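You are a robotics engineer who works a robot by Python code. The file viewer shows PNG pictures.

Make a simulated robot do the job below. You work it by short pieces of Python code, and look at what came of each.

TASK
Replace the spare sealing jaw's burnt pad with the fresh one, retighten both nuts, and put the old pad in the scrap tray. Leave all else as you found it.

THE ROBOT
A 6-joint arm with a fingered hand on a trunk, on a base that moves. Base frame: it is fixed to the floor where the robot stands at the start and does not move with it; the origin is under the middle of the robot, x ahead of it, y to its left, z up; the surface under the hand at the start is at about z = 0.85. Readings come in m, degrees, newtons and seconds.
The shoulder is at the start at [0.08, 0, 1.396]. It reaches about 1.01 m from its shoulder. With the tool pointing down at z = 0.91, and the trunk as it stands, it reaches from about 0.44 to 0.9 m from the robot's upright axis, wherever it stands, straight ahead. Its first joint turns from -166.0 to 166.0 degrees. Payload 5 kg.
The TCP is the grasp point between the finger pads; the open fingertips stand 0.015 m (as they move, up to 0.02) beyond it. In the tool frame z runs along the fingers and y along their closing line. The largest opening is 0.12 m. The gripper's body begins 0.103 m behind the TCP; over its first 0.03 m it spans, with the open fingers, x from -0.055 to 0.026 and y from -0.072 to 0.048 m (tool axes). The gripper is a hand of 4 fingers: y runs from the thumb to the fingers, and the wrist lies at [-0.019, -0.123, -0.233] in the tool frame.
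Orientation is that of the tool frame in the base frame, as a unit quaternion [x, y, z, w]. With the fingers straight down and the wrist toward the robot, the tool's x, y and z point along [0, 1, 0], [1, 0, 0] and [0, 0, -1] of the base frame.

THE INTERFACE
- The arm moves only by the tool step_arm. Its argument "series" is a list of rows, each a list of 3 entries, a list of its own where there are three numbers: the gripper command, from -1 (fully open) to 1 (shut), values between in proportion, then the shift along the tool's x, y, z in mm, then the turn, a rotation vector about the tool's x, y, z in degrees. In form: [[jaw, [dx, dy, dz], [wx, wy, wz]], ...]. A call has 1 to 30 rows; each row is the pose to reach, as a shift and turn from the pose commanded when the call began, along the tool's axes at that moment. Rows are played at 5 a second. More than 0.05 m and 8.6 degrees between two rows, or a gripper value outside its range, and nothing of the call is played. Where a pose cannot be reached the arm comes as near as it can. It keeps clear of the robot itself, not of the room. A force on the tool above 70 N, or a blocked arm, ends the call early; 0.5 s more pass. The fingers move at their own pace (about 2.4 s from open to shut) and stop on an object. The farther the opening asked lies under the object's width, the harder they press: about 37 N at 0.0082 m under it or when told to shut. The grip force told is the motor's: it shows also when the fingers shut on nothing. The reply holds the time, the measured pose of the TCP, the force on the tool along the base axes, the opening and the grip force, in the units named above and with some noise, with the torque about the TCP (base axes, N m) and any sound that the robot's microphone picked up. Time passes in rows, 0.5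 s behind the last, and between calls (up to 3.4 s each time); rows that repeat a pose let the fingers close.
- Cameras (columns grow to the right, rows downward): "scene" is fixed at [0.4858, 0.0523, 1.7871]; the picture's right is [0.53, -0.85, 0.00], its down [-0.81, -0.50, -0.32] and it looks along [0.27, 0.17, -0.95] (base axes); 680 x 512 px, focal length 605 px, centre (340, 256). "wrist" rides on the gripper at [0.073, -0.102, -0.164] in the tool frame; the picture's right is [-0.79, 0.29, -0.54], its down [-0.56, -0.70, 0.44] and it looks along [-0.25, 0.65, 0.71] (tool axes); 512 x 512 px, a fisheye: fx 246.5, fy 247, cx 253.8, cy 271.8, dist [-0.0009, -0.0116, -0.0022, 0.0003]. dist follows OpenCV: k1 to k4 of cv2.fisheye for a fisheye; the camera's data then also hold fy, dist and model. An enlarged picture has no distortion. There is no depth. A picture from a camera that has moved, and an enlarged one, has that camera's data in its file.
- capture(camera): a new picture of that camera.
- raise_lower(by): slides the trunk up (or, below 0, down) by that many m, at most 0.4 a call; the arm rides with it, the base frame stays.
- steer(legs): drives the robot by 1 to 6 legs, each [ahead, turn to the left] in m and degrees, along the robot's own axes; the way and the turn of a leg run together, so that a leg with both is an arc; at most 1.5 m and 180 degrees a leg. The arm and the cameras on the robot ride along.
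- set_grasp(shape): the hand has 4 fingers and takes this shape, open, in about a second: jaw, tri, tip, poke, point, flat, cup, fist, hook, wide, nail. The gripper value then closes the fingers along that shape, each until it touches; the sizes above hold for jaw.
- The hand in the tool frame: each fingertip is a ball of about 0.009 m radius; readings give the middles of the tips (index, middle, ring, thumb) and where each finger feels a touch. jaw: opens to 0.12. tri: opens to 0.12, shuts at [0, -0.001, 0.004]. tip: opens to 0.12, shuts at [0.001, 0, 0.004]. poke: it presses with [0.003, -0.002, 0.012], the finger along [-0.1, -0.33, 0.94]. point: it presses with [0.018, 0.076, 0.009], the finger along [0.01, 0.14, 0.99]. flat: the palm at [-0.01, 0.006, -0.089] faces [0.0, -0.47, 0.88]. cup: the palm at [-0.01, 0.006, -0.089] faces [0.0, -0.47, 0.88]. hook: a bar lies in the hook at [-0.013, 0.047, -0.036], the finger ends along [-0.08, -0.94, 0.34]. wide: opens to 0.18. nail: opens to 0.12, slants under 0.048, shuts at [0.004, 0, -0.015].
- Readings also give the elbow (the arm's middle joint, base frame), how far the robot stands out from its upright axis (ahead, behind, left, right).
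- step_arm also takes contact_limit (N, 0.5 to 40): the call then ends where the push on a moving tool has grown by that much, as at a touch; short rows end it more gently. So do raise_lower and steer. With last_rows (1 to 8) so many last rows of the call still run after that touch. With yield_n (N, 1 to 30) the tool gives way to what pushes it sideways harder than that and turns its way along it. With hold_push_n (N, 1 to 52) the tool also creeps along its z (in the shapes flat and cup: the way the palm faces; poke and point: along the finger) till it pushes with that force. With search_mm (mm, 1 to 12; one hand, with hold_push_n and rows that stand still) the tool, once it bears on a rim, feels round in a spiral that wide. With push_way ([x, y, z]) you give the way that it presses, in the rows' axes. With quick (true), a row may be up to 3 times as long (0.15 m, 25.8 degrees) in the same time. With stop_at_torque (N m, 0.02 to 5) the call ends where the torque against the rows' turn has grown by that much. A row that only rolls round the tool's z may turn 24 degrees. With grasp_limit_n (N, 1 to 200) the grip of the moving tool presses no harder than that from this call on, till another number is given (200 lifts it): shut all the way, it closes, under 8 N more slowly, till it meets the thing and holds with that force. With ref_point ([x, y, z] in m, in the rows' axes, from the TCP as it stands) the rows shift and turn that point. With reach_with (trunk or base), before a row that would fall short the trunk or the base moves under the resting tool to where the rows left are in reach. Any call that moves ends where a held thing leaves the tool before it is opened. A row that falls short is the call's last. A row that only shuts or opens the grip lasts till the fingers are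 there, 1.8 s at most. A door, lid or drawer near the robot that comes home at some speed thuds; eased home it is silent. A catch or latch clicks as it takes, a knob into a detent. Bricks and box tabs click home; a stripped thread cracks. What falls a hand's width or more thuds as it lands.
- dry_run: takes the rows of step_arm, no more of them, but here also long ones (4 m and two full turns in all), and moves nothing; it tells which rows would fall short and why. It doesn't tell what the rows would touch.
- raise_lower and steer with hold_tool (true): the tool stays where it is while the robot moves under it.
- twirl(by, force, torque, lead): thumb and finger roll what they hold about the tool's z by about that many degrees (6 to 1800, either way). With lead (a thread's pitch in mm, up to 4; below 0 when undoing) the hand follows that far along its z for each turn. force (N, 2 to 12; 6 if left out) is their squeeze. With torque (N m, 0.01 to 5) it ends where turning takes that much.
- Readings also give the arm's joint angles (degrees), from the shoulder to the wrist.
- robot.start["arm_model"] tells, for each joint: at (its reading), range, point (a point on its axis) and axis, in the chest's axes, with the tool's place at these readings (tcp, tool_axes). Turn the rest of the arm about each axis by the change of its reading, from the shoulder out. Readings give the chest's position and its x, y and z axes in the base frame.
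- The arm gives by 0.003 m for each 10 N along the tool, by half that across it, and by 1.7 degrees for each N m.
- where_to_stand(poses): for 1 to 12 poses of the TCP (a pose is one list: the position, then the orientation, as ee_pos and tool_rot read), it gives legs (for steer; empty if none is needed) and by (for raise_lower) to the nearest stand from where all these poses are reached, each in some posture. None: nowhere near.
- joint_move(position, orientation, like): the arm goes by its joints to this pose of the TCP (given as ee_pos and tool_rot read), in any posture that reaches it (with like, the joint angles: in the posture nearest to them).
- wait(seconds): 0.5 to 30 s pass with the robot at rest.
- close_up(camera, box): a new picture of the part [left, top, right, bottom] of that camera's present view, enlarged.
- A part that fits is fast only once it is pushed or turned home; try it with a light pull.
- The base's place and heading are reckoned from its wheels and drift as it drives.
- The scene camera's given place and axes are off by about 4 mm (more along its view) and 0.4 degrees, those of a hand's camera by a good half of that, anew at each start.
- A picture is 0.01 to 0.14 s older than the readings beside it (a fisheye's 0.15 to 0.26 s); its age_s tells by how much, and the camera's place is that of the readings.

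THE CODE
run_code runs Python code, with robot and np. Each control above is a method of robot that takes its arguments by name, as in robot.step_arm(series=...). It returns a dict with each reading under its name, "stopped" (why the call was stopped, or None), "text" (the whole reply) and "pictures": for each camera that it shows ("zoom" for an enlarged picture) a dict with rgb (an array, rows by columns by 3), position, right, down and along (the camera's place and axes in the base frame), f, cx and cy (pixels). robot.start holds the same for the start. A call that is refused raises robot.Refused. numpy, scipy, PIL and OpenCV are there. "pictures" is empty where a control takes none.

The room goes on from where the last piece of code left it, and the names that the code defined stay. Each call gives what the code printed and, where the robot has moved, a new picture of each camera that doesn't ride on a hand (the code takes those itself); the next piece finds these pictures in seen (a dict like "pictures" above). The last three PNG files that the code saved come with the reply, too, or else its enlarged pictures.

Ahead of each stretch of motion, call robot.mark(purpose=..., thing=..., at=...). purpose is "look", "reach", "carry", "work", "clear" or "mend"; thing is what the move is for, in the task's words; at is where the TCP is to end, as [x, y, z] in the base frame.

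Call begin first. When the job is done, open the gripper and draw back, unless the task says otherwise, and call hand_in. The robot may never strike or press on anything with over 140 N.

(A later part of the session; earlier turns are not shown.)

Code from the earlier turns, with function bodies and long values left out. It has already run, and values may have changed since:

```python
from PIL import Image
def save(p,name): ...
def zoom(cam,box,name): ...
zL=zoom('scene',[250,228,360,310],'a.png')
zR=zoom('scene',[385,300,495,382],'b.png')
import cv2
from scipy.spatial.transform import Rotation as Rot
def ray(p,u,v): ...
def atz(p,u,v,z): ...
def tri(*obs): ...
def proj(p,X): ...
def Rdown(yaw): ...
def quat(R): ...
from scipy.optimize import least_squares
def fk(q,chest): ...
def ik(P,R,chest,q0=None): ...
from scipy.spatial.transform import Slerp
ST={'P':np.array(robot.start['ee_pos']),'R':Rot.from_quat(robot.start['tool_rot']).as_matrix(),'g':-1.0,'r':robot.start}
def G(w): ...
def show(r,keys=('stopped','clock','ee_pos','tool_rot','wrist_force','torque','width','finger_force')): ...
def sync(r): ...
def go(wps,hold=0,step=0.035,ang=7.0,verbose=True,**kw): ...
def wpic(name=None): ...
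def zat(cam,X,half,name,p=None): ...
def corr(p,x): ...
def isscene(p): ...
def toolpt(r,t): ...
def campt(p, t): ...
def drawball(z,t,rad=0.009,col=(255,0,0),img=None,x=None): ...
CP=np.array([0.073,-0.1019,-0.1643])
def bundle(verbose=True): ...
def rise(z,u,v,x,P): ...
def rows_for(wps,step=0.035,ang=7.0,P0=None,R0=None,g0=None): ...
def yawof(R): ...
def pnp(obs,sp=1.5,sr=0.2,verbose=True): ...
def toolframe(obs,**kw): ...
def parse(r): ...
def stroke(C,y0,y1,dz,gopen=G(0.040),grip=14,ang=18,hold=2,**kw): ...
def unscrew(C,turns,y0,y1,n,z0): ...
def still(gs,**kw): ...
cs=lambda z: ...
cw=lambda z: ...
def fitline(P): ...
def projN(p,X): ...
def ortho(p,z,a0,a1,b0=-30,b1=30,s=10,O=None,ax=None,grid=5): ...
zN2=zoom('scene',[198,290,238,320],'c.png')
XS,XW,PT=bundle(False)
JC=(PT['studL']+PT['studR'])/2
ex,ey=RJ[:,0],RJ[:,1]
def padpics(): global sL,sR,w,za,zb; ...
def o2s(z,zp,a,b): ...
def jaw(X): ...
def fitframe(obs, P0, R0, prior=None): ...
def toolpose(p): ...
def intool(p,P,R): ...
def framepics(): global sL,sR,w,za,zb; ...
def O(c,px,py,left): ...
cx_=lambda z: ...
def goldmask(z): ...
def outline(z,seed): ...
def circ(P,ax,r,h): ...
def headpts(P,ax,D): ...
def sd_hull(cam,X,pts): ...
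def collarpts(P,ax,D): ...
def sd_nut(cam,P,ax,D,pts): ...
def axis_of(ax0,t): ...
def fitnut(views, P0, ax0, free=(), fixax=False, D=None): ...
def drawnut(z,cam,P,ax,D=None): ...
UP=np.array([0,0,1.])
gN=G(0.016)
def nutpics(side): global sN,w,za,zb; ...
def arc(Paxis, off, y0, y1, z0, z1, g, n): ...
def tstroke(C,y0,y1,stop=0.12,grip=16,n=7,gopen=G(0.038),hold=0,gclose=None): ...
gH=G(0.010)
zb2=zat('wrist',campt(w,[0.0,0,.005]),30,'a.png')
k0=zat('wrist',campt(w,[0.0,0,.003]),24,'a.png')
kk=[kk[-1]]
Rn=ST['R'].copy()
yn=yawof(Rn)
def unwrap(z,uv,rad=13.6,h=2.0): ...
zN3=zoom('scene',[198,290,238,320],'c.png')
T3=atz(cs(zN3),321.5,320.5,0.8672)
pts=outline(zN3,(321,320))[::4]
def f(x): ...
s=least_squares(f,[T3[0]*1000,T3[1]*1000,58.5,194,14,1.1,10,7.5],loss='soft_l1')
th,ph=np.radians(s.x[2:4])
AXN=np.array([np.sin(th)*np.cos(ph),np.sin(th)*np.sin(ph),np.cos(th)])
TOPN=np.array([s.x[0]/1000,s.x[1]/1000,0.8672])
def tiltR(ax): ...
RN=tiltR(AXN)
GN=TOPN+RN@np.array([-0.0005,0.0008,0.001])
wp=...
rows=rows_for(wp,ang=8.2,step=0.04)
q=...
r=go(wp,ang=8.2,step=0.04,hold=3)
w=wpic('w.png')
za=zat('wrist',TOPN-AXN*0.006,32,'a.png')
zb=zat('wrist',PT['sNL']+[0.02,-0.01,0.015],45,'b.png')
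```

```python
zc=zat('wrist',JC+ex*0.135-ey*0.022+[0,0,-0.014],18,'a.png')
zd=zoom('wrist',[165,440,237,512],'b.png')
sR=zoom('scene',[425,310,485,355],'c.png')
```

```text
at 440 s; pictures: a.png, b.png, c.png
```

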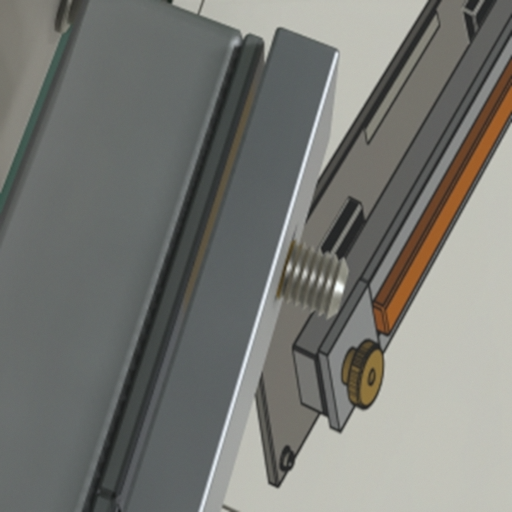

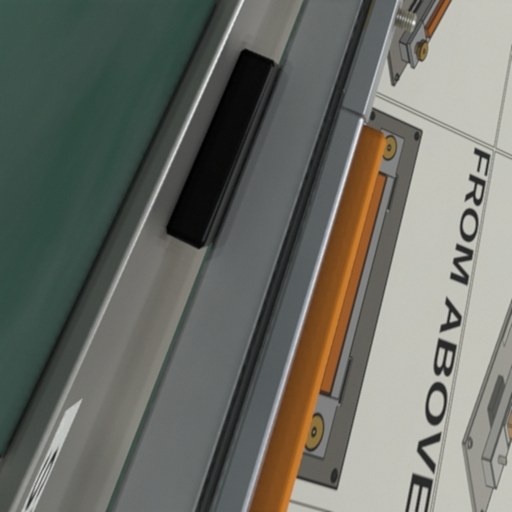

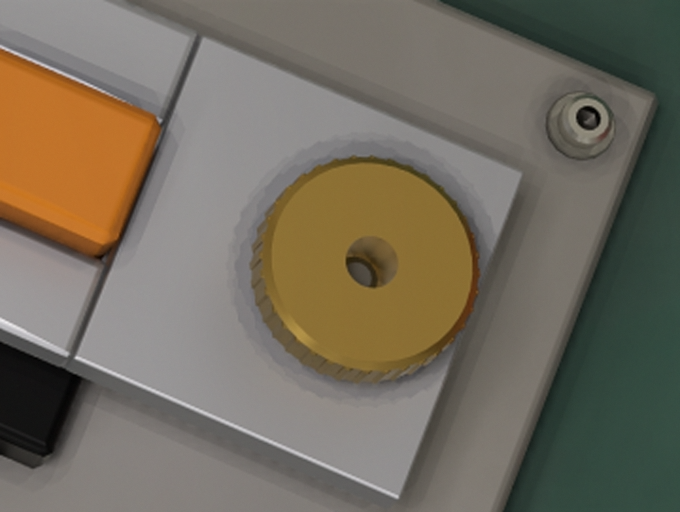

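```python
ob={'sNL':(zb,231,99.5),'studL':(zc,345,287)}
x=pnp(ob)
def J(a,b,z): return np.array([JC[0],JC[1],z/1000])+ex*a/1000+ey*b/1000
def line(im,c,A,B,col):
    uv=np.array([proj(c,A),proj(c,B)])-0.5;cv2.line(im,tuple((uv[0]*16).astype(int)),tuple((uv[1]*16).astype(int)),col,1,cv2.LINE_AA,4)
ims=[]
for z_ in (zc,zd):
    im=z_['rgb'].copy();c=corr(z_,x)
    line(im,c,J(152,-23.8,901.3),J(-40,-23.4,901.3),(255,0,0))
    line(im,c,J(149.7,-17.7,893.2),J(-40,-17.7,893.2),(255,255,0))
    line(im,c,J(104.5,-8.2,910.7),J(-40,-8.2,910.7),(0,0,255))
    ims.append(cv2.resize(im,None,fx=1.6,fy=1.6,interpolation=cv2.INTER_CUBIC))
Image.fromarray(np.hstack(ims)).save('a.png')
c=corr(zc,x)
for nm,u,v,P_ in [('frame top NL',338,52,J(152,-23.8,901.3)),('frame bottom NL',279,28,J(152,-23.8,901.3)),('jaw top NL',262,39,J(149.7,-17.7,893.2)),('layer bottom',244,35,J(149.7,-17.7,893.2))]:
    print(nm,rise(zc,u,v,x,P_))
print('right nut',jaw(atz(cs(sR),372,262,0.9202)),'was',jaw(atz(cs(zR),451,206,0.9202)))
```

```text
base shift mm [ 2.048  -0.7666  0.4996] rot [-0.0682 -0.037  -0.0268] res [ 0.2  1.  -0.1 -0.3]
frame top NL (array([0.6593]), array([ 2.4918, -6.55  ]))
frame bottom NL (array([-6.7555]), array([ 1.9751, -5.1918]))
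jaw top NL (array([-0.746]), array([-4.9352, 12.8646]))
layer bottom (array([-2.9115]), array([-3.9636, 10.332 ]))
right nut [-134.99    0.09  920.2 ] was [-135.11    0.33  920.2 ]
at 440 s; pictures: a.png
```

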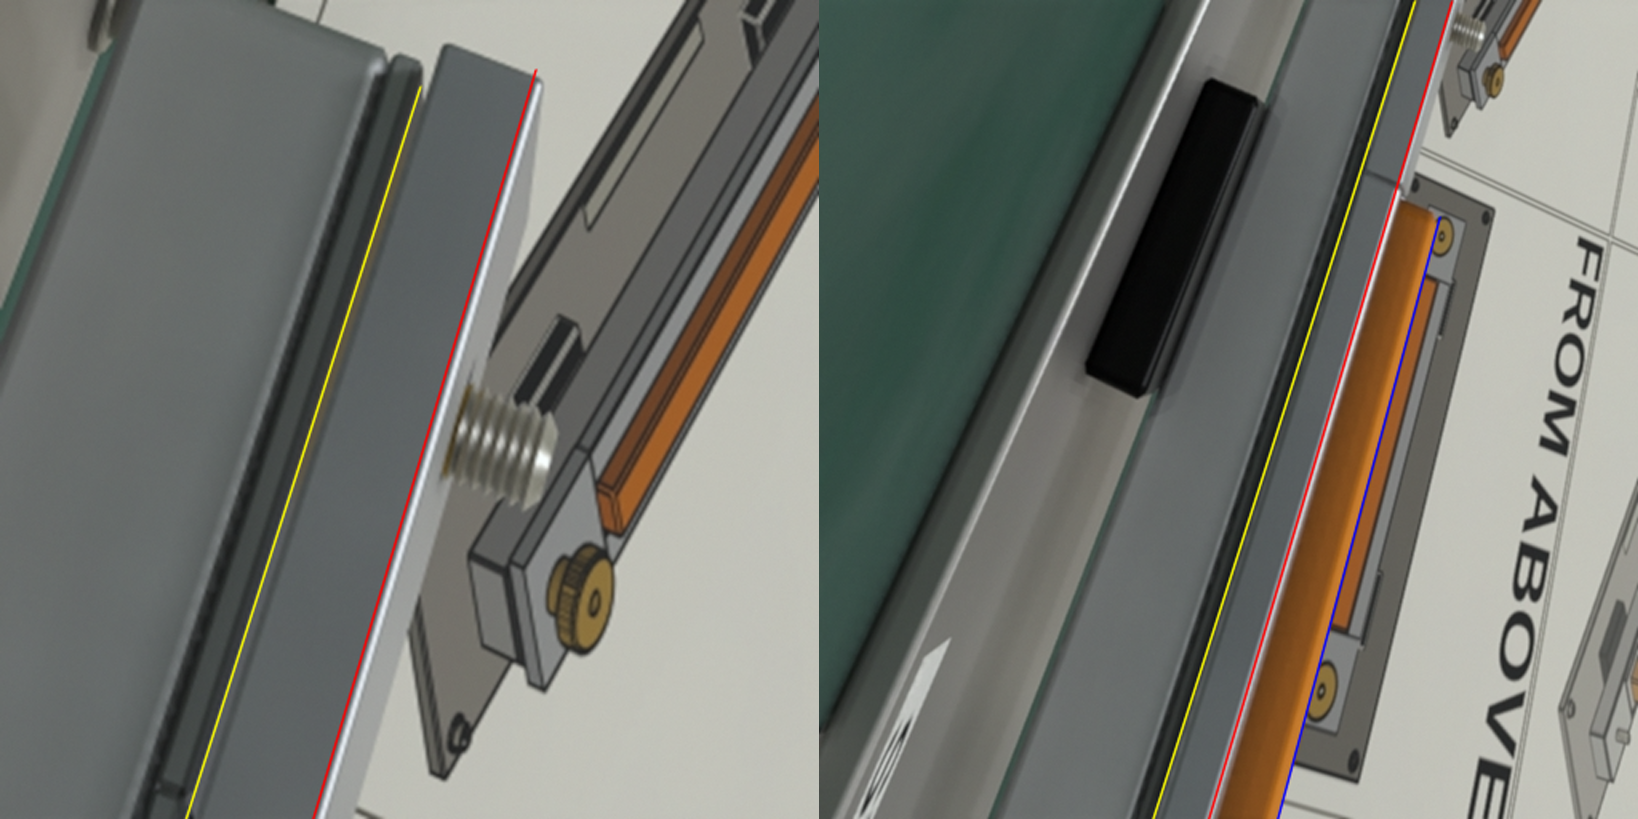

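```python
PT['tip']=TOPN
ob={'sNL':(zb,231,99.5),'studL':(zc,345,287),'tip':(za,249,210)}
x=pnp(ob);Pt,Rt=toolframe(ob,verbose=False)
P_,ax_,D_=fitnut([(corr(za,x),(249,210),outline(za,(249,210))[::4])],TOPN,AXN);print(P_,ax_,np.degrees(np.arccos(ax_@AXN)))
print(Pt,ST['P'],'nut in tool',Rt.T@(TOPN-Pt)*1000,Rt.T@AXN)
ST['P']=Pt.copy();ST['R']=Rt.copy()
U_,_,V_=np.linalg.svd(Rt);ST['R']=U_@V_
GN=TOPN+RN@np.array([-0.0008,0.0003,0.0008])
r=go([(GN-RN[:,2]*0.012+[0,0,.002],RN,G(0.046),0.007),(GN,RN,G(0.044),0.004)],hold=3,contact_limit=5)
print(r['fingertips'],r.get('touch'))
r=robot.wait(seconds=0.5)
w=wpic('w.png');print(toolpose(w)[0])
za=zat('wrist',TOPN-AXN*0.006,32,'a.png')
sN=zoom('scene',[178,282,258,342],'b.png')
```

```text
base shift mm [ 0.7598 -0.9859  1.18  ] rot [ 0.0167  0.1096 -0.0524] res [-0.   2.2 -0.3 -0.5  0.4 -0.4]
median res 0.73 inliers 0.77
[0.5726 0.3307 0.8668] [-0.837  -0.1859  0.5147] 0.9070011232868341
[0.5488 0.327  0.8883] [0.5477 0.3252 0.8885] nut in tool [ 6.0637 -2.2692 30.7971] [ 0.0051 -0.0013 -1.    ]
stopped: None | clock: 441.8 | ee_pos: [0.5726, 0.3299, 0.8669] | tool_rot: [-0.103, 0.863, 0.058, 0.492] | wrist_force: [0.0, 0.9, 0.2] | torque: [0.0, 0.04, 0.0] | width: 0.0442 | finger_force: 0.1
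[[-0.0002, 0.0313, 0.005], [-0.01, -0.005, -0.0544], [-0.0328, -0.0078, -0.0661], [0.0006, -0.0321, 0.0027]] None
[0.5712 0.331  0.8674]
at 442 s; pictures: scene, w.png, a.png, b.png
```

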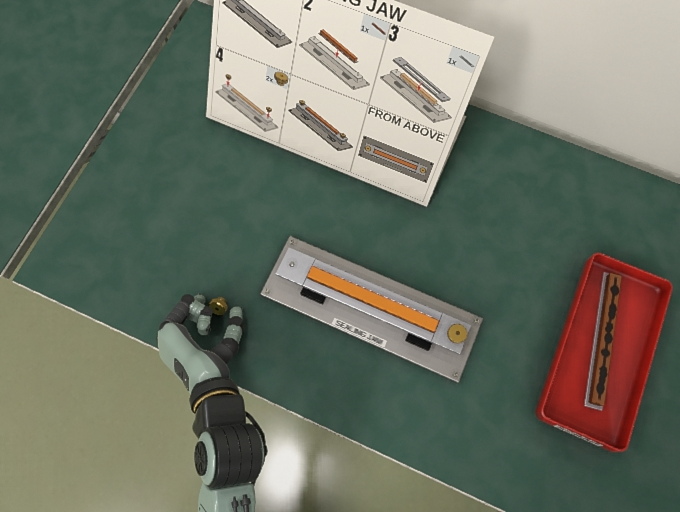

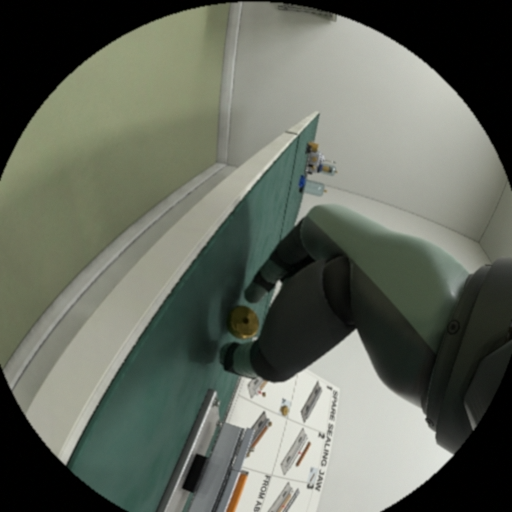

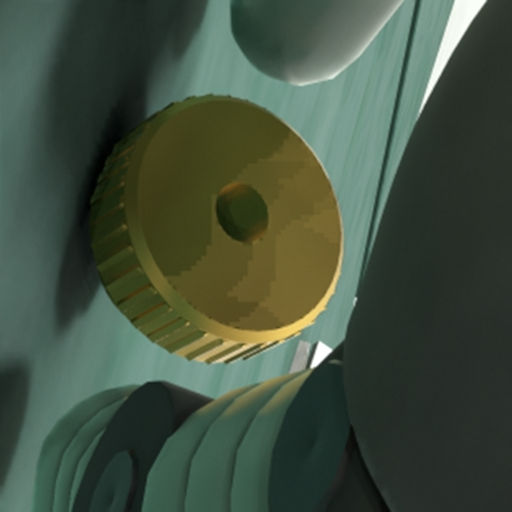

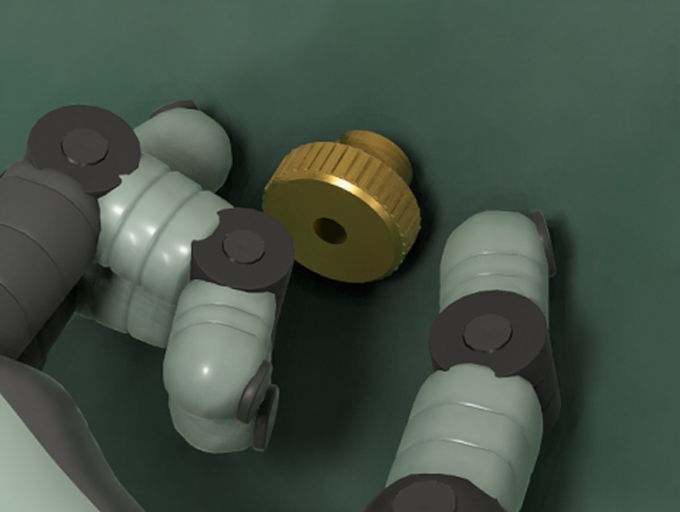

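```python
P_,ax_,D_=fitnut([(cw(za),(242.5,212),outline(za,(242,212))[::4])],TOPN,AXN)
Pt,Rt=toolpose(w);nt=Rt.T@(P_-Pt)*1000;print('top in tool',nt,Rt.T@ax_)
o_,d_=ray(cw(za),242.5,212);o_=Rt.T@(o_-Pt);d_=Rt.T@d_
for zz in (-2,-1,0,1): print((o_+d_*(zz/1000-o_[2])/d_[2])*1000)
for nm,t in (('index',r['fingertips'][0]),('thumb',r['fingertips'][3])): print(nm,proj(cs(sN),Pt+Rt@t))
print('head',proj(cs(sN),TOPN-AXN*0.005))
```

```text
median res 0.68 inliers 0.78
top in tool [ 0.8272 -0.1768  1.0926] [ 0.018   0.0079 -0.9998]
[ 1.7546 -1.8842 -2.    ]
[ 1.3393 -1.2712 -1.    ]
[ 0.924  -0.6582 -0.    ]
[ 0.5086 -0.0452  1.    ]
index [179.5885 161.0843]
thumb [493.3815 275.3345]
head [342.0105 212.1386]
at 442 s; pictures: none, as the robot has not moved
```

```python
P=ST['P']+RN@np.array([0.0003,0,0.0016])
r=go([(P,RN,G(0.038)),(P,RN,G(0.032)),(P,RN,gN)],hold=4,grasp_limit_n=13)
print(r['fingertips'],r.get('touch'),r.get('mean force'))
w=wpic();za=zat('wrist',campt(w,[0,0,.005]),32,'a.png');zLheld=za
sN=zoom('scene',[178,282,258,342],'b.png')
```

```text
stopped: None | clock: 445.1 | ee_pos: [0.5736, 0.3305, 0.8655] | tool_rot: [-0.103, 0.863, 0.058, 0.492] | wrist_force: [0.0, -0.6, -0.1] | torque: [0.0, 0.01, -0.01] | width: 0.0243 | finger_force: 13.0
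[[0.0015, 0.0201, 0.0051], [-0.0112, -0.0032, -0.0693], [-0.0332, -0.0054, -0.0771], [0.0009, -0.0214, 0.0031]] [[0.002, 0.0126, 0.0032], None, None, [0.0002, -0.014, 0.0024]] [0.22, 0.18, 0.24]
at 445 s; pictures: scene, a.png, b.png
```

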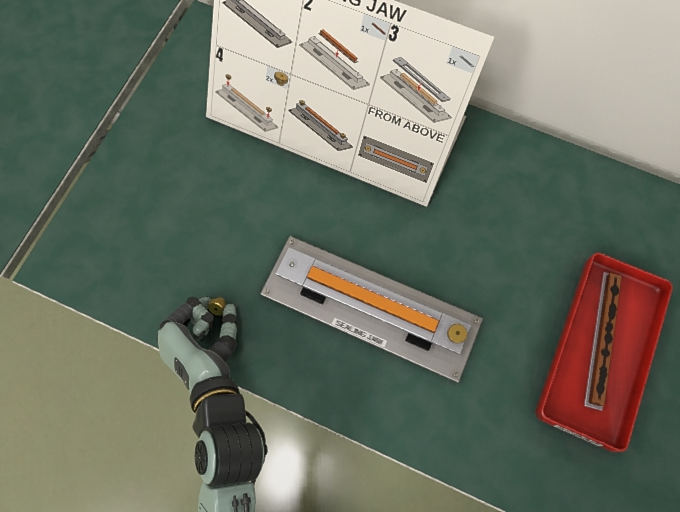

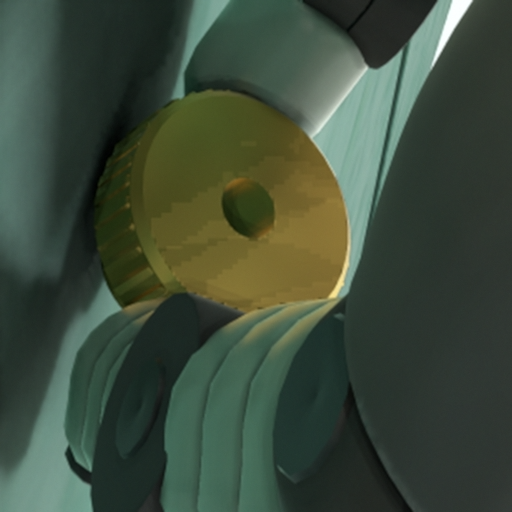

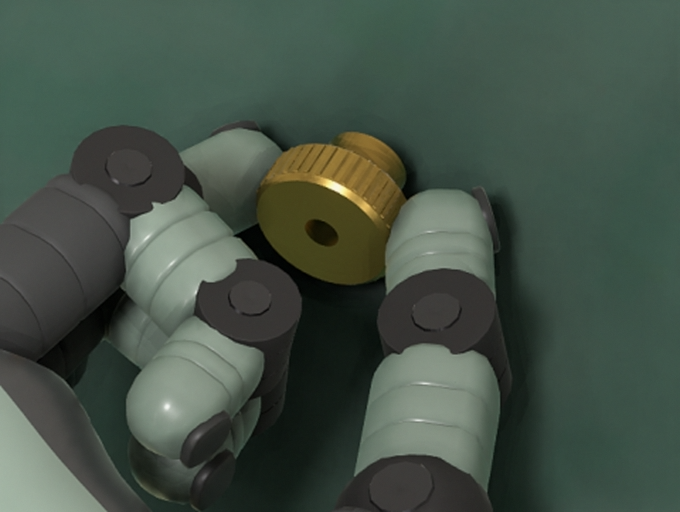

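```python
P_,ax_,D_=fitnut([(cs(sN),(322,232.5),outline(sN,(322,232))[::3])],TOPN,AXN);Pt,Rt=toolpose(w)
print('scene',P_,Rt.T@ax_)
P_,ax_,D_=fitnut([(cw(za),(248.5,208.5),outline(za,(248,208))[::4])],TOPN,AXN)
nt=Rt.T@(P_-Pt);print('wrist',nt*1000,Rt.T@ax_)
nt=np.array([0.0010,-0.0007,-0.0014])
RL=Rdown(104)
HL=PT['studL']+[0,0,0.019+0.004]-RL@nt
robot.mark(purpose='carry',thing='left nut',at=(HL-[0,0,.008]).tolist())
P=ST['P'].copy()
sl=Slerp([0,1],Rot.from_matrix([RN,RL]))
r=go([(P+[0,0,.024],RN,gN,0.012),(np.array([0.60,0.315,0.945]),sl(0.45).as_matrix(),gN),(HL+[-0.008,0.005,.018],RL,gN),(HL+[0,0,.008],RL,gN),(HL,RL,gN,0.004)],ang=7,hold=3)
print(r.get('touch'),r.get('mean force'))
nutpics('L')
```

```text
median res 0.74 inliers 0.77
scene [0.569  0.3265 0.8826] [-0.0089  0.0169 -0.9998]
median res 0.66 inliers 0.67
wrist [ 0.9811  0.7312 -1.5034] [ 0.0395  0.0377 -0.9985]
stopped: None | clock: 448.6 | ee_pos: [0.687, 0.2608, 0.9299] | tool_rot: [-0.12, 0.993, 0.0, 0.001] | wrist_force: [-0.5, -0.1, -0.4] | torque: [0.01, 0.0, 0.03] | width: 0.0243 | finger_force: 12.9
[[0.0025, 0.0127, 0.0038], None, None, [-0.0004, -0.0143, 0.0033]] [-0.05, -0.09, -0.9]
sNL [177.7173 105.8206]
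sFL [363.9529 250.016 ]
pFL [378.0428 249.6687]
at 449 s; pictures: scene, a.png, b.png, c.png
```

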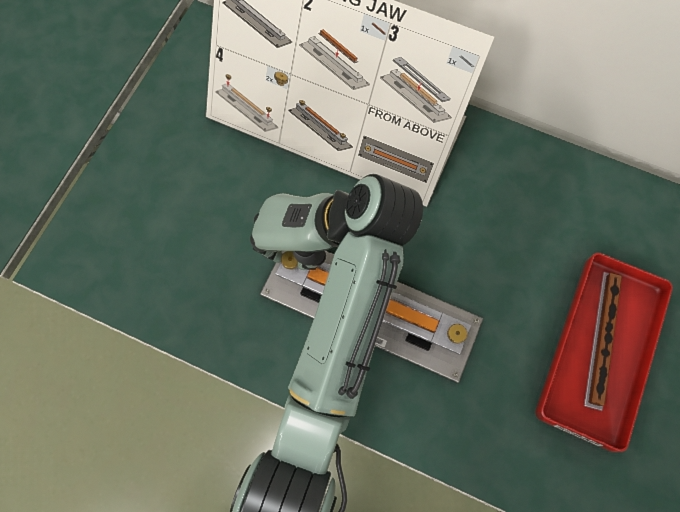

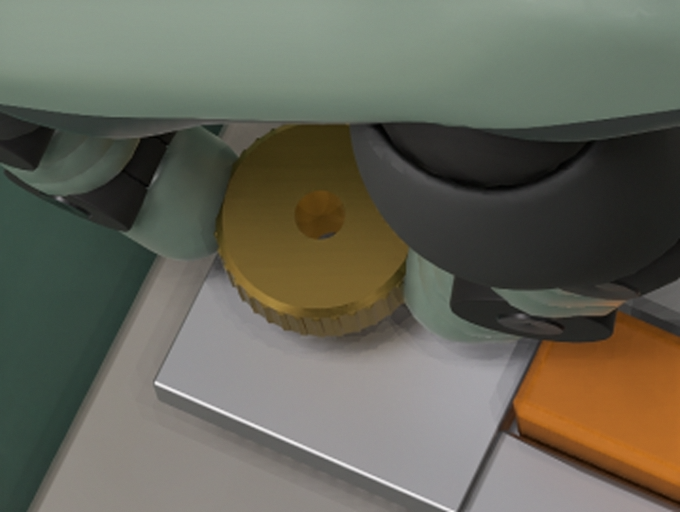

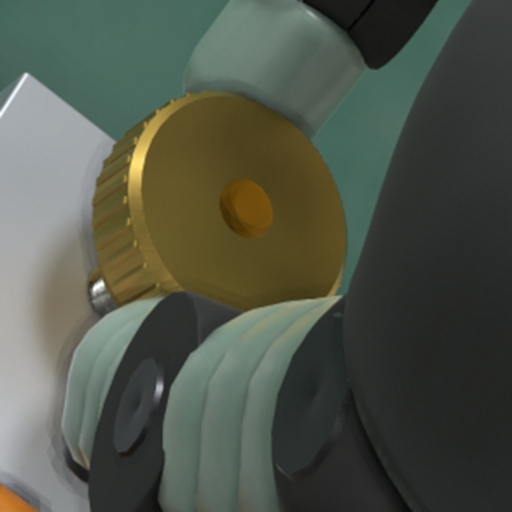

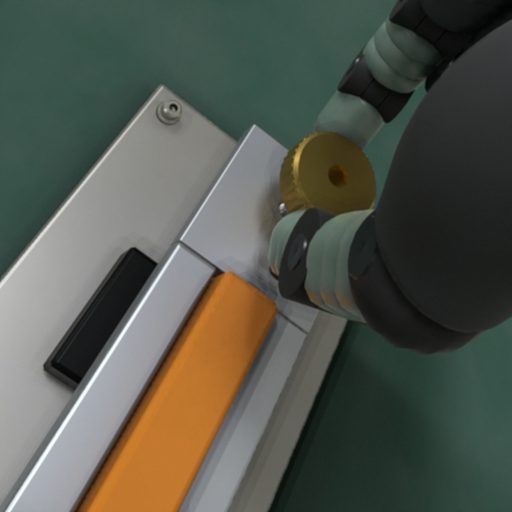

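```python
PT['cNL']=atz(cs(sN),155,381,0.9020);PT['cS']=atz(cs(sN),455,511,0.9018)
PT['pNL']=atz(cs(zL),63,410,0.8578)
ob={'sNL':(zb,173.5,107.5),'cNL':(za,26,73),'cS':(zb,180,241),'pNL':(zb,162,85)}
x=pnp(ob)
X,e=tri((cs(sN),320,215),(corr(za,x),246.5,208.5));print(X,e,(X-PT['studL'])*1000)
Pt,Rt=toolframe(ob,verbose=False);print(Pt,Rt.T@(X-Pt)*1000,Rt[:,2])
P_,ax_,D_=fitnut([(corr(za,x),(246.5,208.5),outline(za,(246,208))[::4]),(cs(sN),(320,215),outline(sN,(320,215))[::4])],X,UP);print(P_,ax_)
Image.fromarray(np.hstack([drawnut(za,corr(za,x),X,UP),drawnut(sN,cs(sN),X,UP)])).save('a.png')
```

```text
base shift mm [ 0.8248  1.3388 -0.1473] rot [ 0.0706  0.0623 -0.0781] res [-0.2 -0.4  0.2  0.9  0.2 -1.2 -0.4 -0.9]
[0.6861 0.2614 0.934 ] [0.1, 0.1] [-1.4286 -0.132  24.558 ]
[0.6876 0.2629 0.9301] [ 1.7887 -1.0311 -3.9499] [ 0.0024  0.0035 -1.    ]
median res 5.43 inliers 0.36
[0.6871 0.2624 0.9321] [ 0.0251 -0.0048  0.9997]
at 449 s; pictures: a.png
```

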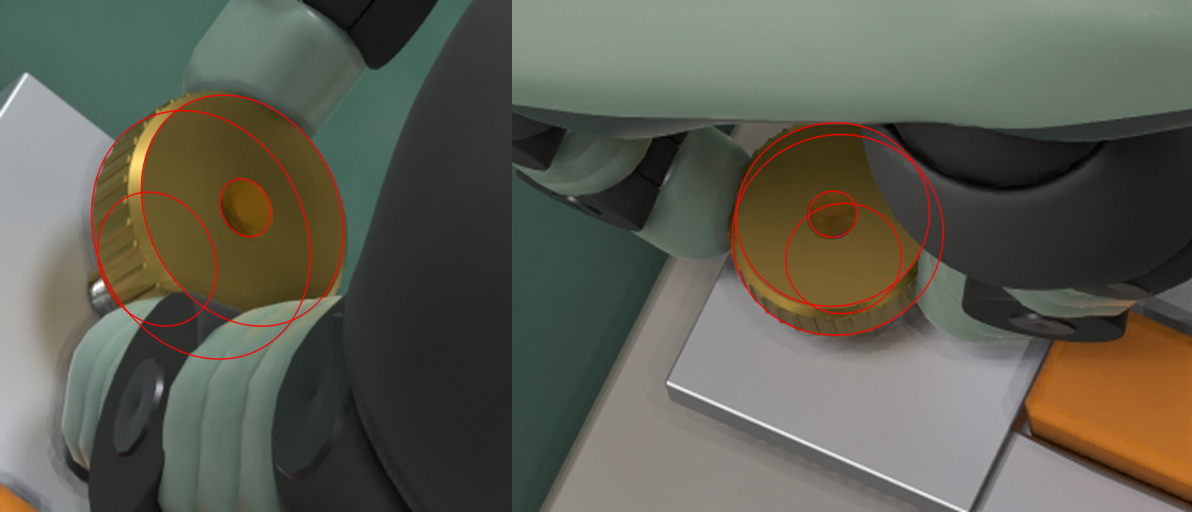

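```python
P=ST['P']+np.array([0.0012,0.0,0])
r=go([(P+[0,0,-.001],RL,gN),(P+[0,0,-.002],RL,gN),(P+[0,0,-.013],RL,gN,0.0012)],contact_limit=3.5)
ST['R']=RL
r=robot.wait(seconds=0.5);show(r);print(r.get('mean force'),r.get('touch'))
nutpics('L')
```

```text
stopped: stopped in row 12: the force on the tool changed by as much as was asked; the commanded pose now lies on the row's line, as far along as the tool got | clock: 451.7 | ee_pos: [0.6885, 0.2621, 0.9208] | tool_rot: [-0.12, 0.993, 0.0, 0.001] | wrist_force: [1.0, -0.4, 1.6] | torque: [0.02, 0.0, -0.01] | width: 0.024 | finger_force: 13.2
stopped: None | clock: 452.2 | ee_pos: [0.6885, 0.2621, 0.9208] | tool_rot: [-0.122, 0.993, 0.0, 0.001] | wrist_force: [-0.1, -0.9, 1.2] | torque: [0.02, -0.02, 0.05] | width: 0.024 | finger_force: 12.7
[0.16, -0.87, 1.88] [[0.002, 0.0127, 0.0044], None, None, [0.0013, -0.0139, 0.0028]]
sNL [181.5344 101.3468]
sFL [372.7513 249.832 ]
pFL [386.7982 249.5451]
at 452 s; pictures: scene, a.png, b.png, c.png
```

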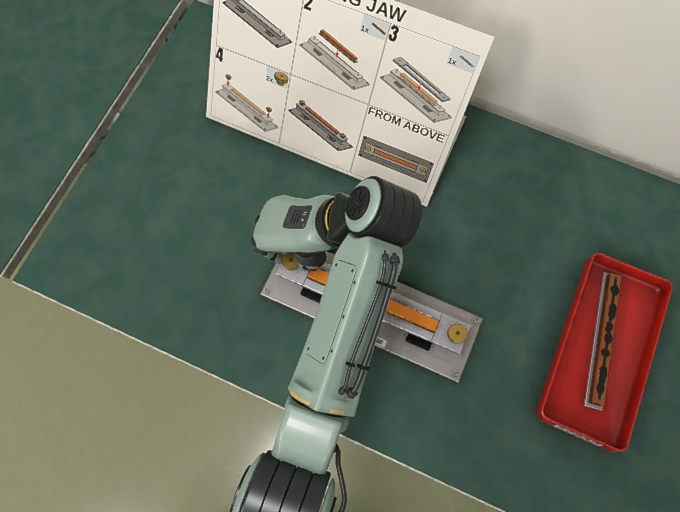

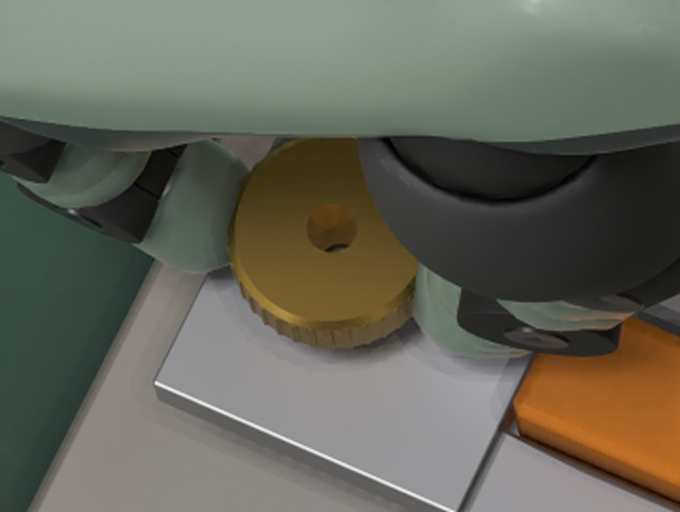

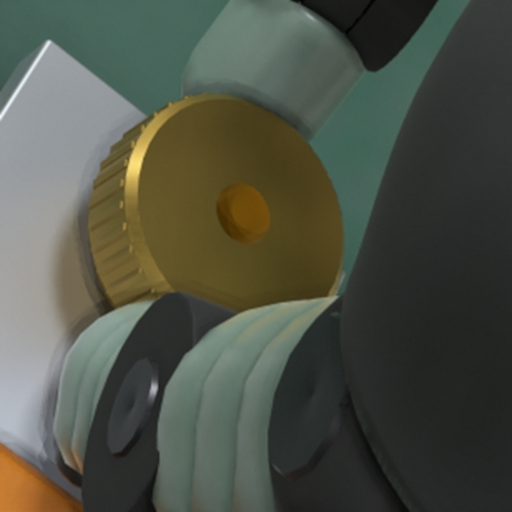

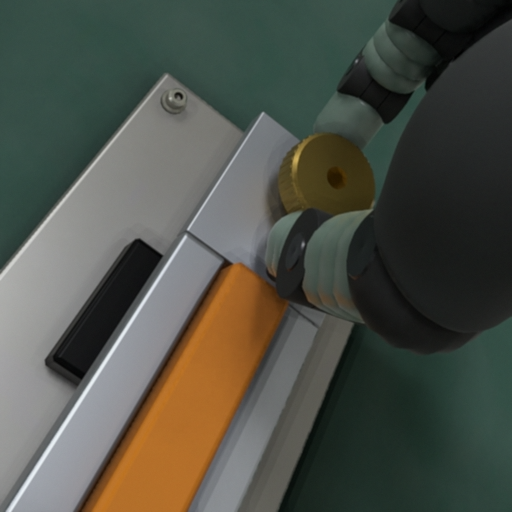

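```python
off=np.array([0.0014,-0.0008]);AX=ST['P']+RL@np.array([*off,0]);z=ST['P'][2];print(AX)
robot.mark(purpose='work',thing='left nut',at=[AX[0],AX[1],0.919])
r=go(arc(AX,off,104,80,z-.0003,z-.0008,gN,2)+arc(AX,off,80,-46,z-.001,z-.0018,gN,9),hold=1,stop_at_torque=0.2)
print(r.get('touch'));tL=150/360
if not r['stopped']:
    r=go([(ST['P']+[0,0,.0045],ST['R'],gN,0.0023)],hold=2);print(r.get('mean force'))
```

```text
[0.6873 0.261  0.9208]
stopped: None | clock: 454.8 | ee_pos: [0.6863, 0.2601, 0.9205] | tool_rot: [0.927, 0.375, 0.005, 0.004] | wrist_force: [0.3, 1.6, 3.3] | torque: [-0.01, 0.02, 0.03] | width: 0.0234 | finger_force: 12.6
[[0.0023, 0.0125, 0.0047], None, None, [0.001, -0.014, 0.0025]]
stopped: None | clock: 455.7 | ee_pos: [0.6871, 0.2593, 0.9203] | tool_rot: [0.927, 0.376, 0.002, 0.004] | wrist_force: [0.3, 0.4, -3.1] | torque: [-0.02, -0.01, 0.0] | width: 0.0234 | finger_force: 13.6
[0.36, -0.53, -2.49]
at 456 s; pictures: scene
```

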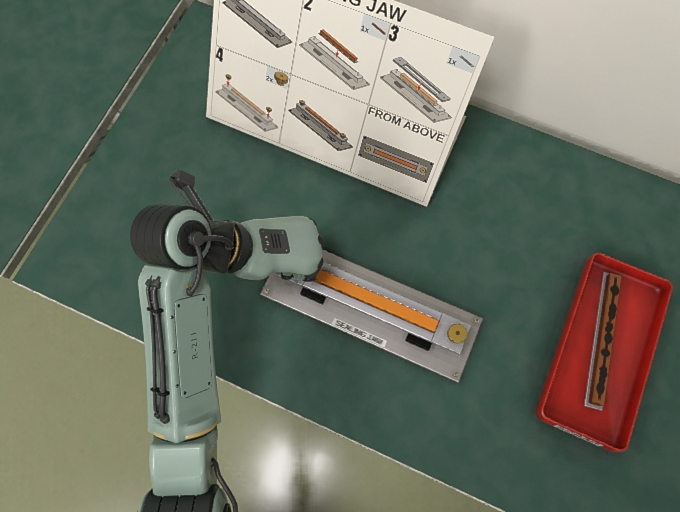

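```python
CL=np.array([0.6876,0.2607,0.9236])
while tL<5.0:
    r,a=tstroke(CL-[0,0,min(tL,4.0)*0.001],58,-45,gopen=G(0.037),n=6)
    if a is None: break
    tL+=a/360
    if r['stopped'] or np.hypot(*r['wrist_force'][:2])>8 or r['torque'][2]>0.105: break
print(tL)
w=wpic();zb=zat('wrist',campt(w,[0.0,0,.02]),65,'a.png')
```

```text
461.7 ee0 [0.6884, 0.2602, 0.9222] [1.8, 0.3, -0.5] off [0.5 0. ] | ee [0.6859, 0.2601, 0.9222] yaw -45 F [0.7, -0.4, 0.3] T [-0.02, 0.02, 0.04] 16.1 None None
467.9 ee0 [0.6882, 0.2612, 0.9222] [0.6, 1.2, -0.3] off [0.7 0.1] | ee [0.6864, 0.2607, 0.9227] yaw -45 F [0.1, -0.9, -0.2] T [-0.02, 0.02, 0.03] 16.1 None None
473.8 ee0 [0.6869, 0.2609, 0.9228] [0.4, -0.1, 0.4] off [0.7 0.3] | ee [0.6863, 0.261, 0.9227] yaw -45 F [0.9, 0.6, -0.6] T [-0.06, 0.0, 0.03] 15.7 None None
479.7 ee0 [0.6874, 0.2604, 0.9202] [-0.1, 1.3, -0.5] off [-0.4  0.1] | ee [0.6871, 0.2603, 0.9218] yaw -45 F [-1.0, -2.1, 0.1] T [-0.05, -0.01, 0.01] 15.9 None None
485.9 ee0 [0.687, 0.2606, 0.9219] [-0.1, 0.3, 0.6] off [-0.1  0.1] | ee [0.6867, 0.2604, 0.9217] yaw -45 F [-1.1, -0.4, -0.4] T [-0.01, -0.04, 0.0] 15.8 None None
492.1 ee0 [0.6873, 0.2603, 0.9215] [0.4, 0.2, -2.1] off [ 1.1 -0.5] | ee [0.6869, 0.2586, 0.9212] yaw -45 F [1.8, -0.5, 0.4] T [-0.04, -0.04, 0.03] 15.3 None None
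498.3 ee0 [0.6883, 0.2612, 0.9207] [1.2, 0.1, 0.6] off [0.7 0.1] | ee [0.6864, 0.2608, 0.9198] yaw -45 F [-1.6, -0.4, -0.1] T [-0.05, 0.0, 0.05] 16.6 None None
504.3 ee0 [0.6886, 0.2616, 0.9208] [1.0, 0.4, -0.5] off [ 0.5 -0.6] | ee [0.6871, 0.2596, 0.9207] yaw -45 F [1.2, 0.8, 0.0] T [-0.04, -0.02, 0.04] 15.8 None None
510.3 ee0 [0.6879, 0.2606, 0.9195] [1.6, 0.6, 0.1] off [ 0.2 -0.1] | ee [0.6881, 0.2607, 0.9193] yaw -45 F [0.7, -1.0, -0.3] T [-0.02, -0.01, 0.02] 16.1 None None
516.3 ee0 [0.6877, 0.2612, 0.9194] [0.9, 0.9, -0.2] off [ 0.2 -0.3] | ee [0.6885, 0.2579, 0.9199] yaw -45 F [1.7, 1.0, 0.3] T [-0.06, -0.03, 0.12] 16.2 None None
3.2791914684061676
at 516 s; pictures: scene, a.png
```

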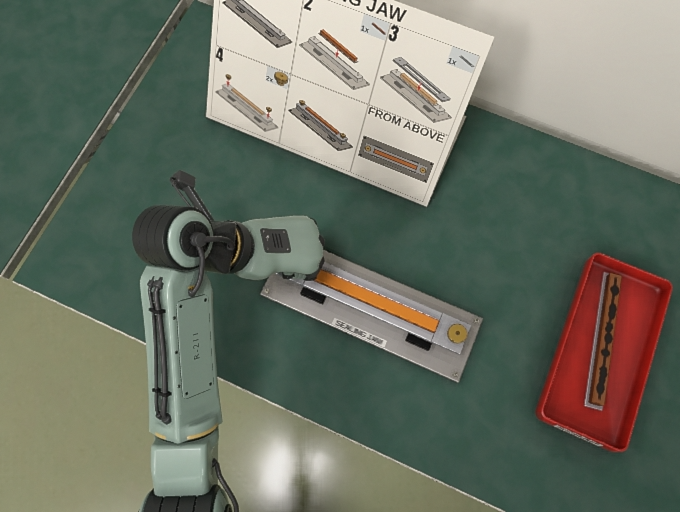

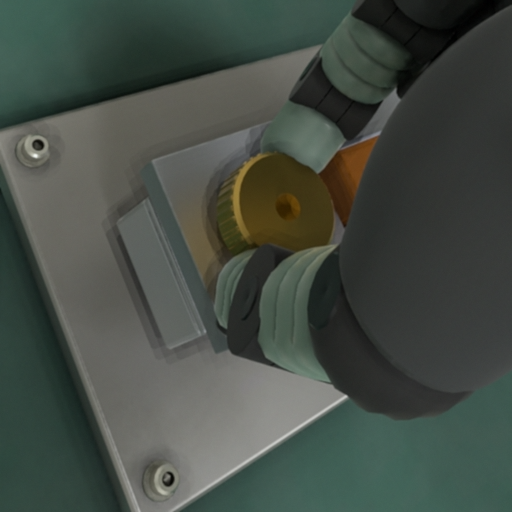

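```python
for i in range(3):
    r,a=tstroke(CL-[0,0,0.0040],58,-45,gopen=G(0.037),n=14,grip=27,gclose=gH,stop=0.25,hold=2)
    if a is None: break
    tL+=a/360;print(tL,r['fingertips'][0],r['fingertips'][3],r.get('touch'))
    if r['stopped'] or np.hypot(*r['wrist_force'][:2])>8 or r['torque'][2]>0.22: break
w=wpic();zb=zat('wrist',campt(w,[0.0,0,.02]),65,'a.png')
```

```text
no clean grip
stopped: None | clock: 520.6 | ee_pos: [0.685, 0.2597, 0.9187] | tool_rot: [0.274, 0.962, -0.002, 0.002] | wrist_force: [-8.7, -1.9, -0.9] | torque: [0.03, -0.02, 0.06] | width: 0.0199 | finger_force: 26.8
at 521 s; pictures: scene, a.png
```

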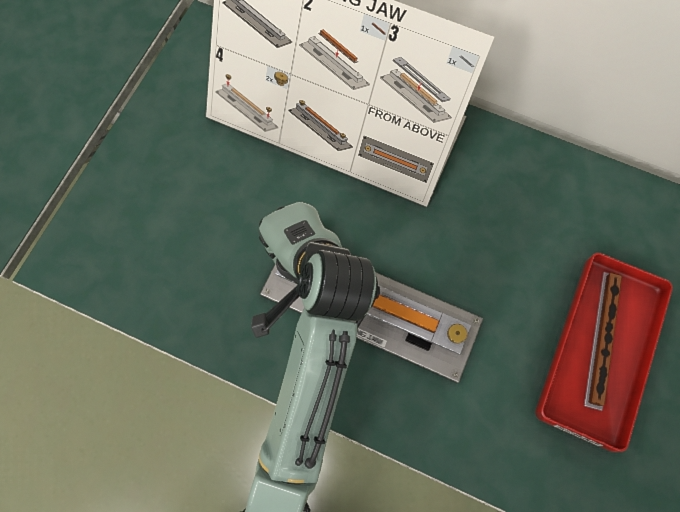

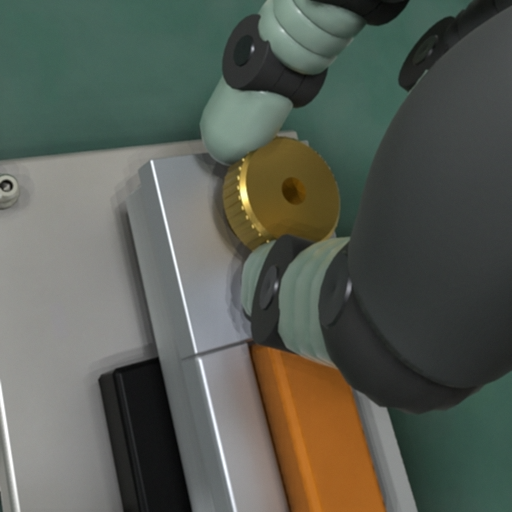

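```python
print(r['fingertips'],r.get('touch'))
robot.mark(purpose='mend',thing='left nut',at=ST['P'].tolist())
C=CL-[0,0,0.0038]
r=go([(C,Rdown(55),G(0.037))],hold=3,grasp_limit_n=14)
print(r['fingertips'],r.get('touch'))
w=wpic();zb=zat('wrist',campt(w,[0.0,0,.02]),65,'a.png')
za=zat('wrist',campt(w,[0,0,.005]),32,'b.png')
for n in ('sNL','cNL','cS','pNL','nutL'):print(n,proj(cw(zb),PT[n]))
```

```text
[[0.0138, 0.0137, 0.0032], [-0.011, -0.0042, -0.0671], [-0.0325, -0.0071, -0.0753], [-0.0079, -0.0165, 0.0012]] [[0.0091, 0.0098, 0.0047], None, None, [-0.0063, -0.0108, 0.0016]]
stopped: None | clock: 522.8 | ee_pos: [0.6883, 0.2612, 0.9193] | tool_rot: [0.3, 0.954, 0.0, 0.001] | wrist_force: [0.8, 0.7, -0.3] | torque: [0.0, -0.03, -0.03] | width: 0.0392 | finger_force: 0.1
[[0.0003, 0.028, 0.0046], [-0.0109, -0.0057, -0.0558], [-0.0334, -0.008, -0.0658], [0.0, -0.0293, 0.0038]] None
sNL [  4.0219 211.9801]
cNL [150.6305 184.2651]
cS [203.6124 376.2591]
pNL [-42.5399 194.0574]
nutL [291.6458 211.7907]
at 523 s; pictures: scene, a.png, b.png
```

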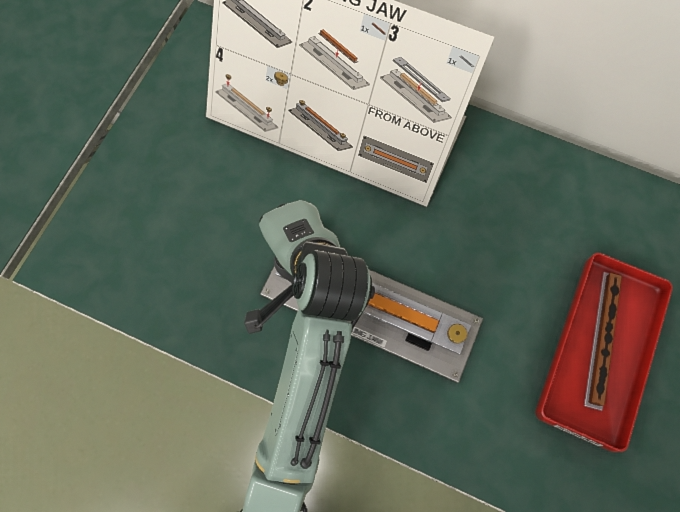

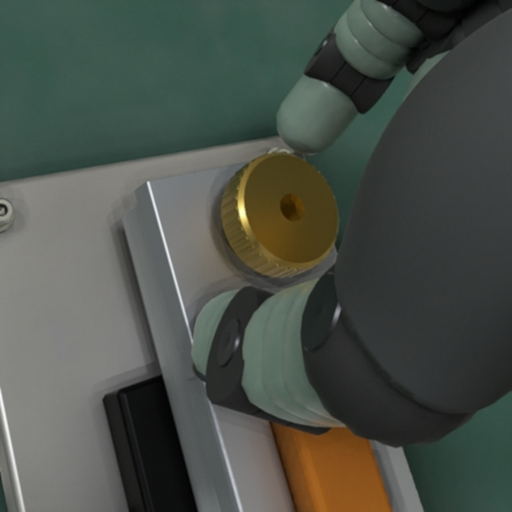

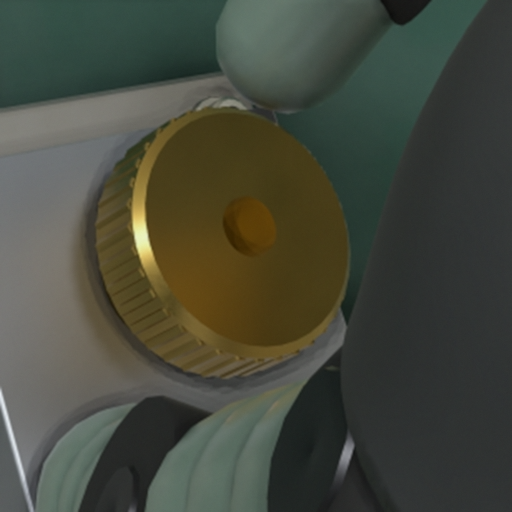

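```python
tL-=35/360
robot.mark(purpose='work',thing='left nut',at=C.tolist())
def fstroke(C,y0,y1,grip=20,stop=0.2,n=12):
    wps=[]
    if ST['g']>G(0.037)+.05: wps.append((ST['P'],ST['R'],G(0.037)))
    if abs(yawof(ST['R'])-y0)>1: wps+=[(C,Rdown(y0),G(0.037),None,20),(C,Rdown(y0),G(0.037))]
    wps+=[(C,Rdown(y0),gN)]
    r=go(wps,hold=2,grasp_limit_n=13,verbose=False)
    ft=r['fingertips']
    if abs(ft[0][0]-ft[3][0])>0.006 or np.hypot(*r['wrist_force'][:2])>6: print('no clean grip',ft);show(r);return r,None
    r=go([(C,Rdown(y1),G(0.013),None,abs(y1-y0)/n)],hold=2,verbose=False,stop_at_torque=stop,grasp_limit_n=grip)
    y=yawof(Rot.from_quat(r['tool_rot']).as_matrix());ft=r['fingertips']
    print(r['clock'],r['ee_pos'],'yaw %.0f'%y,'F',r['wrist_force'],'T',r['torque'],r['finger_force'],ft[0],ft[3],r['stopped'],r.get('sound'))
    return r,y0-y
for i in range(3):
    r,a=fstroke(C,55,-45)
    if a is None: break
    tL+=a/360;print(tL)
    if r['stopped'] or np.hypot(*r['wrist_force'][:2])>7 or r['torque'][2]>0.19: break
w=wpic();zb=zat('wrist',campt(w,[0.0,0,.02]),65,'a.png')
for n in ('sNL','sFL','nutL'):print(n,proj(cw(zb),PT[n]))
```

```text
527.4 [0.6883, 0.2596, 0.9193] yaw -45 F [-1.2, -0.2, -0.2] T [-0.06, -0.05, 0.14] 20.4 [0.0008, 0.0189, 0.0036] [-0.0018, -0.0211, 0.0037] None None
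3.45966884522111
534.7 [0.6877, 0.2594, 0.9187] yaw -45 F [-1.6, -0.8, 0.1] T [0.02, 0.0, 0.12] 19.8 [0.0011, 0.0182, 0.0034] [-0.0015, -0.0205, 0.003] None None
3.7380787130252764
543.0 [0.6883, 0.2601, 0.9193] yaw -45 F [-2.6, -1.5, -0.3] T [-0.02, 0.02, 0.19] 20.3 [0.0017, 0.0188, 0.0056] [-0.0015, -0.0203, 0.0031] None None
4.015364045470394
sNL [168.2285 476.1191]
sFL [ 26.315  148.8805]
nutL [279.1136 205.0385]
at 543 s; pictures: scene, a.png
```

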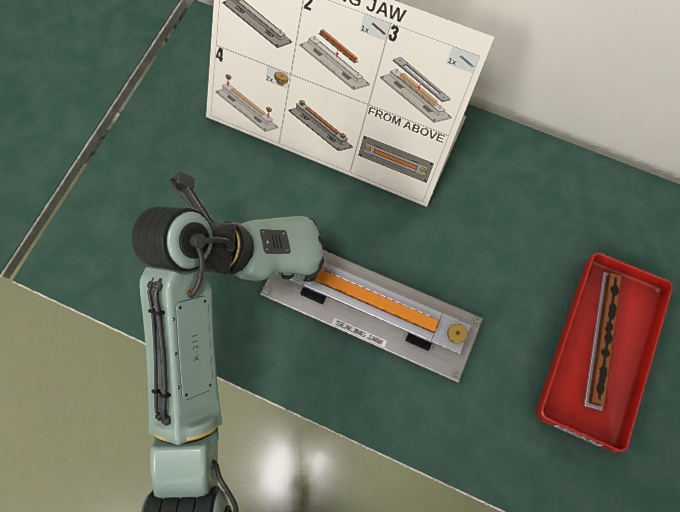

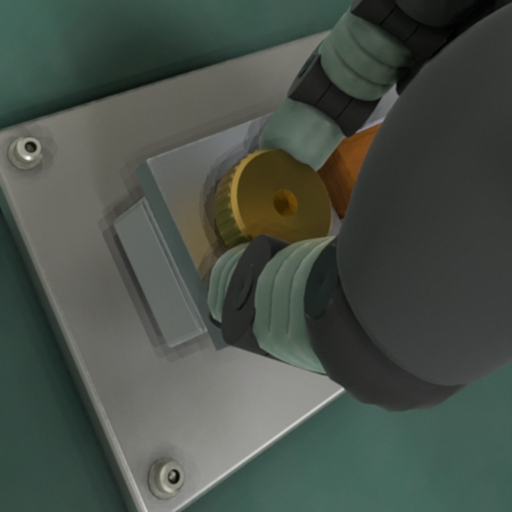

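```python
def holecentre(z):
    im=z['rgb'].astype(float);s=cv2.GaussianBlur(im,(0,0),1.2)
    return s
def ribphase(z,uv,yaw,ztop=0.9205):
    c=cw(z);P=atz(c,*uv,ztop);cam=c['position']-P;a0=np.degrees(np.arctan2(cam[1],cam[0]))
    ang=a0+np.arange(-45,15,0.25);a=np.radians(ang);hs=np.linspace(3,7.5,20)
    X=P+np.stack([np.cos(a)[None]*.0138+0*hs[:,None],np.sin(a)[None]*.0138+0*hs[:,None],-hs[:,None]/1000+0*a[None]],-1)
    u,v=projN(c,X);im=cv2.remap(z['rgb'],(u-.5).astype(np.float32),(v-.5).astype(np.float32),cv2.INTER_CUBIC).astype(float).sum(2).mean(0)
    im=im/cv2.GaussianBlur(im[None],(0,0),30)[0]-1;wn=np.hanning(len(a))
    return [round(float(np.degrees(np.angle(np.sum(im*wn*np.exp(1j*a*36*k))))/36/k%(10/k)),2) for k in (1,2)]
def unw(z,uv,lo,hi,ztop=0.9205):
    c=cw(z);P=atz(c,*uv,ztop);a=np.radians(np.arange(lo,hi,0.1));hs=np.linspace(0.0,8,80)
    X=P+np.stack([np.cos(a)[None]*.0138+0*hs[:,None],np.sin(a)[None]*.0138+0*hs[:,None],-hs[:,None]/1000+0*a[None]],-1)
    u,v=projN(c,X);im=cv2.remap(z['rgb'],(u-.5).astype(np.float32),(v-.5).astype(np.float32),cv2.INTER_CUBIC)
    im[-6:,::100]=255;return im
K=[zat('wrist',campt(w,[0.0,0,.003]),24,'a.png')]
for y in (-49,-53):
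    r=go([(C,Rdown(y),G(0.013),None,2)],hold=3)
    print(r['fingertips'][0],r['fingertips'][3])
    w=wpic();K.append(zat('wrist',campt(w,[0.0,0,.003]),24,'a.png'))
Image.fromarray(np.hstack([k['rgb'] for k in K])).save('a.png')
```

```text
stopped: None | clock: 544.1 | ee_pos: [0.688, 0.26, 0.9192] | tool_rot: [0.936, 0.353, 0.002, 0.003] | wrist_force: [-2.8, -1.4, 0.0] | torque: [0.0, -0.01, 0.19] | width: 0.0199 | finger_force: 20.2
[0.0009, 0.0191, 0.0051] [0.0033, -0.0212, 0.0038]
stopped: None | clock: 545.2 | ee_pos: [0.688, 0.2602, 0.9192] | tool_rot: [0.948, 0.318, 0.001, 0.0] | wrist_force: [-0.8, -1.1, 0.2] | torque: [-0.03, -0.01, 0.18] | width: 0.0199 | finger_force: 20.3
[0.0009, 0.0191, 0.0051] [0.0008, -0.0217, 0.0028]
at 545 s; pictures: scene, a.png
```

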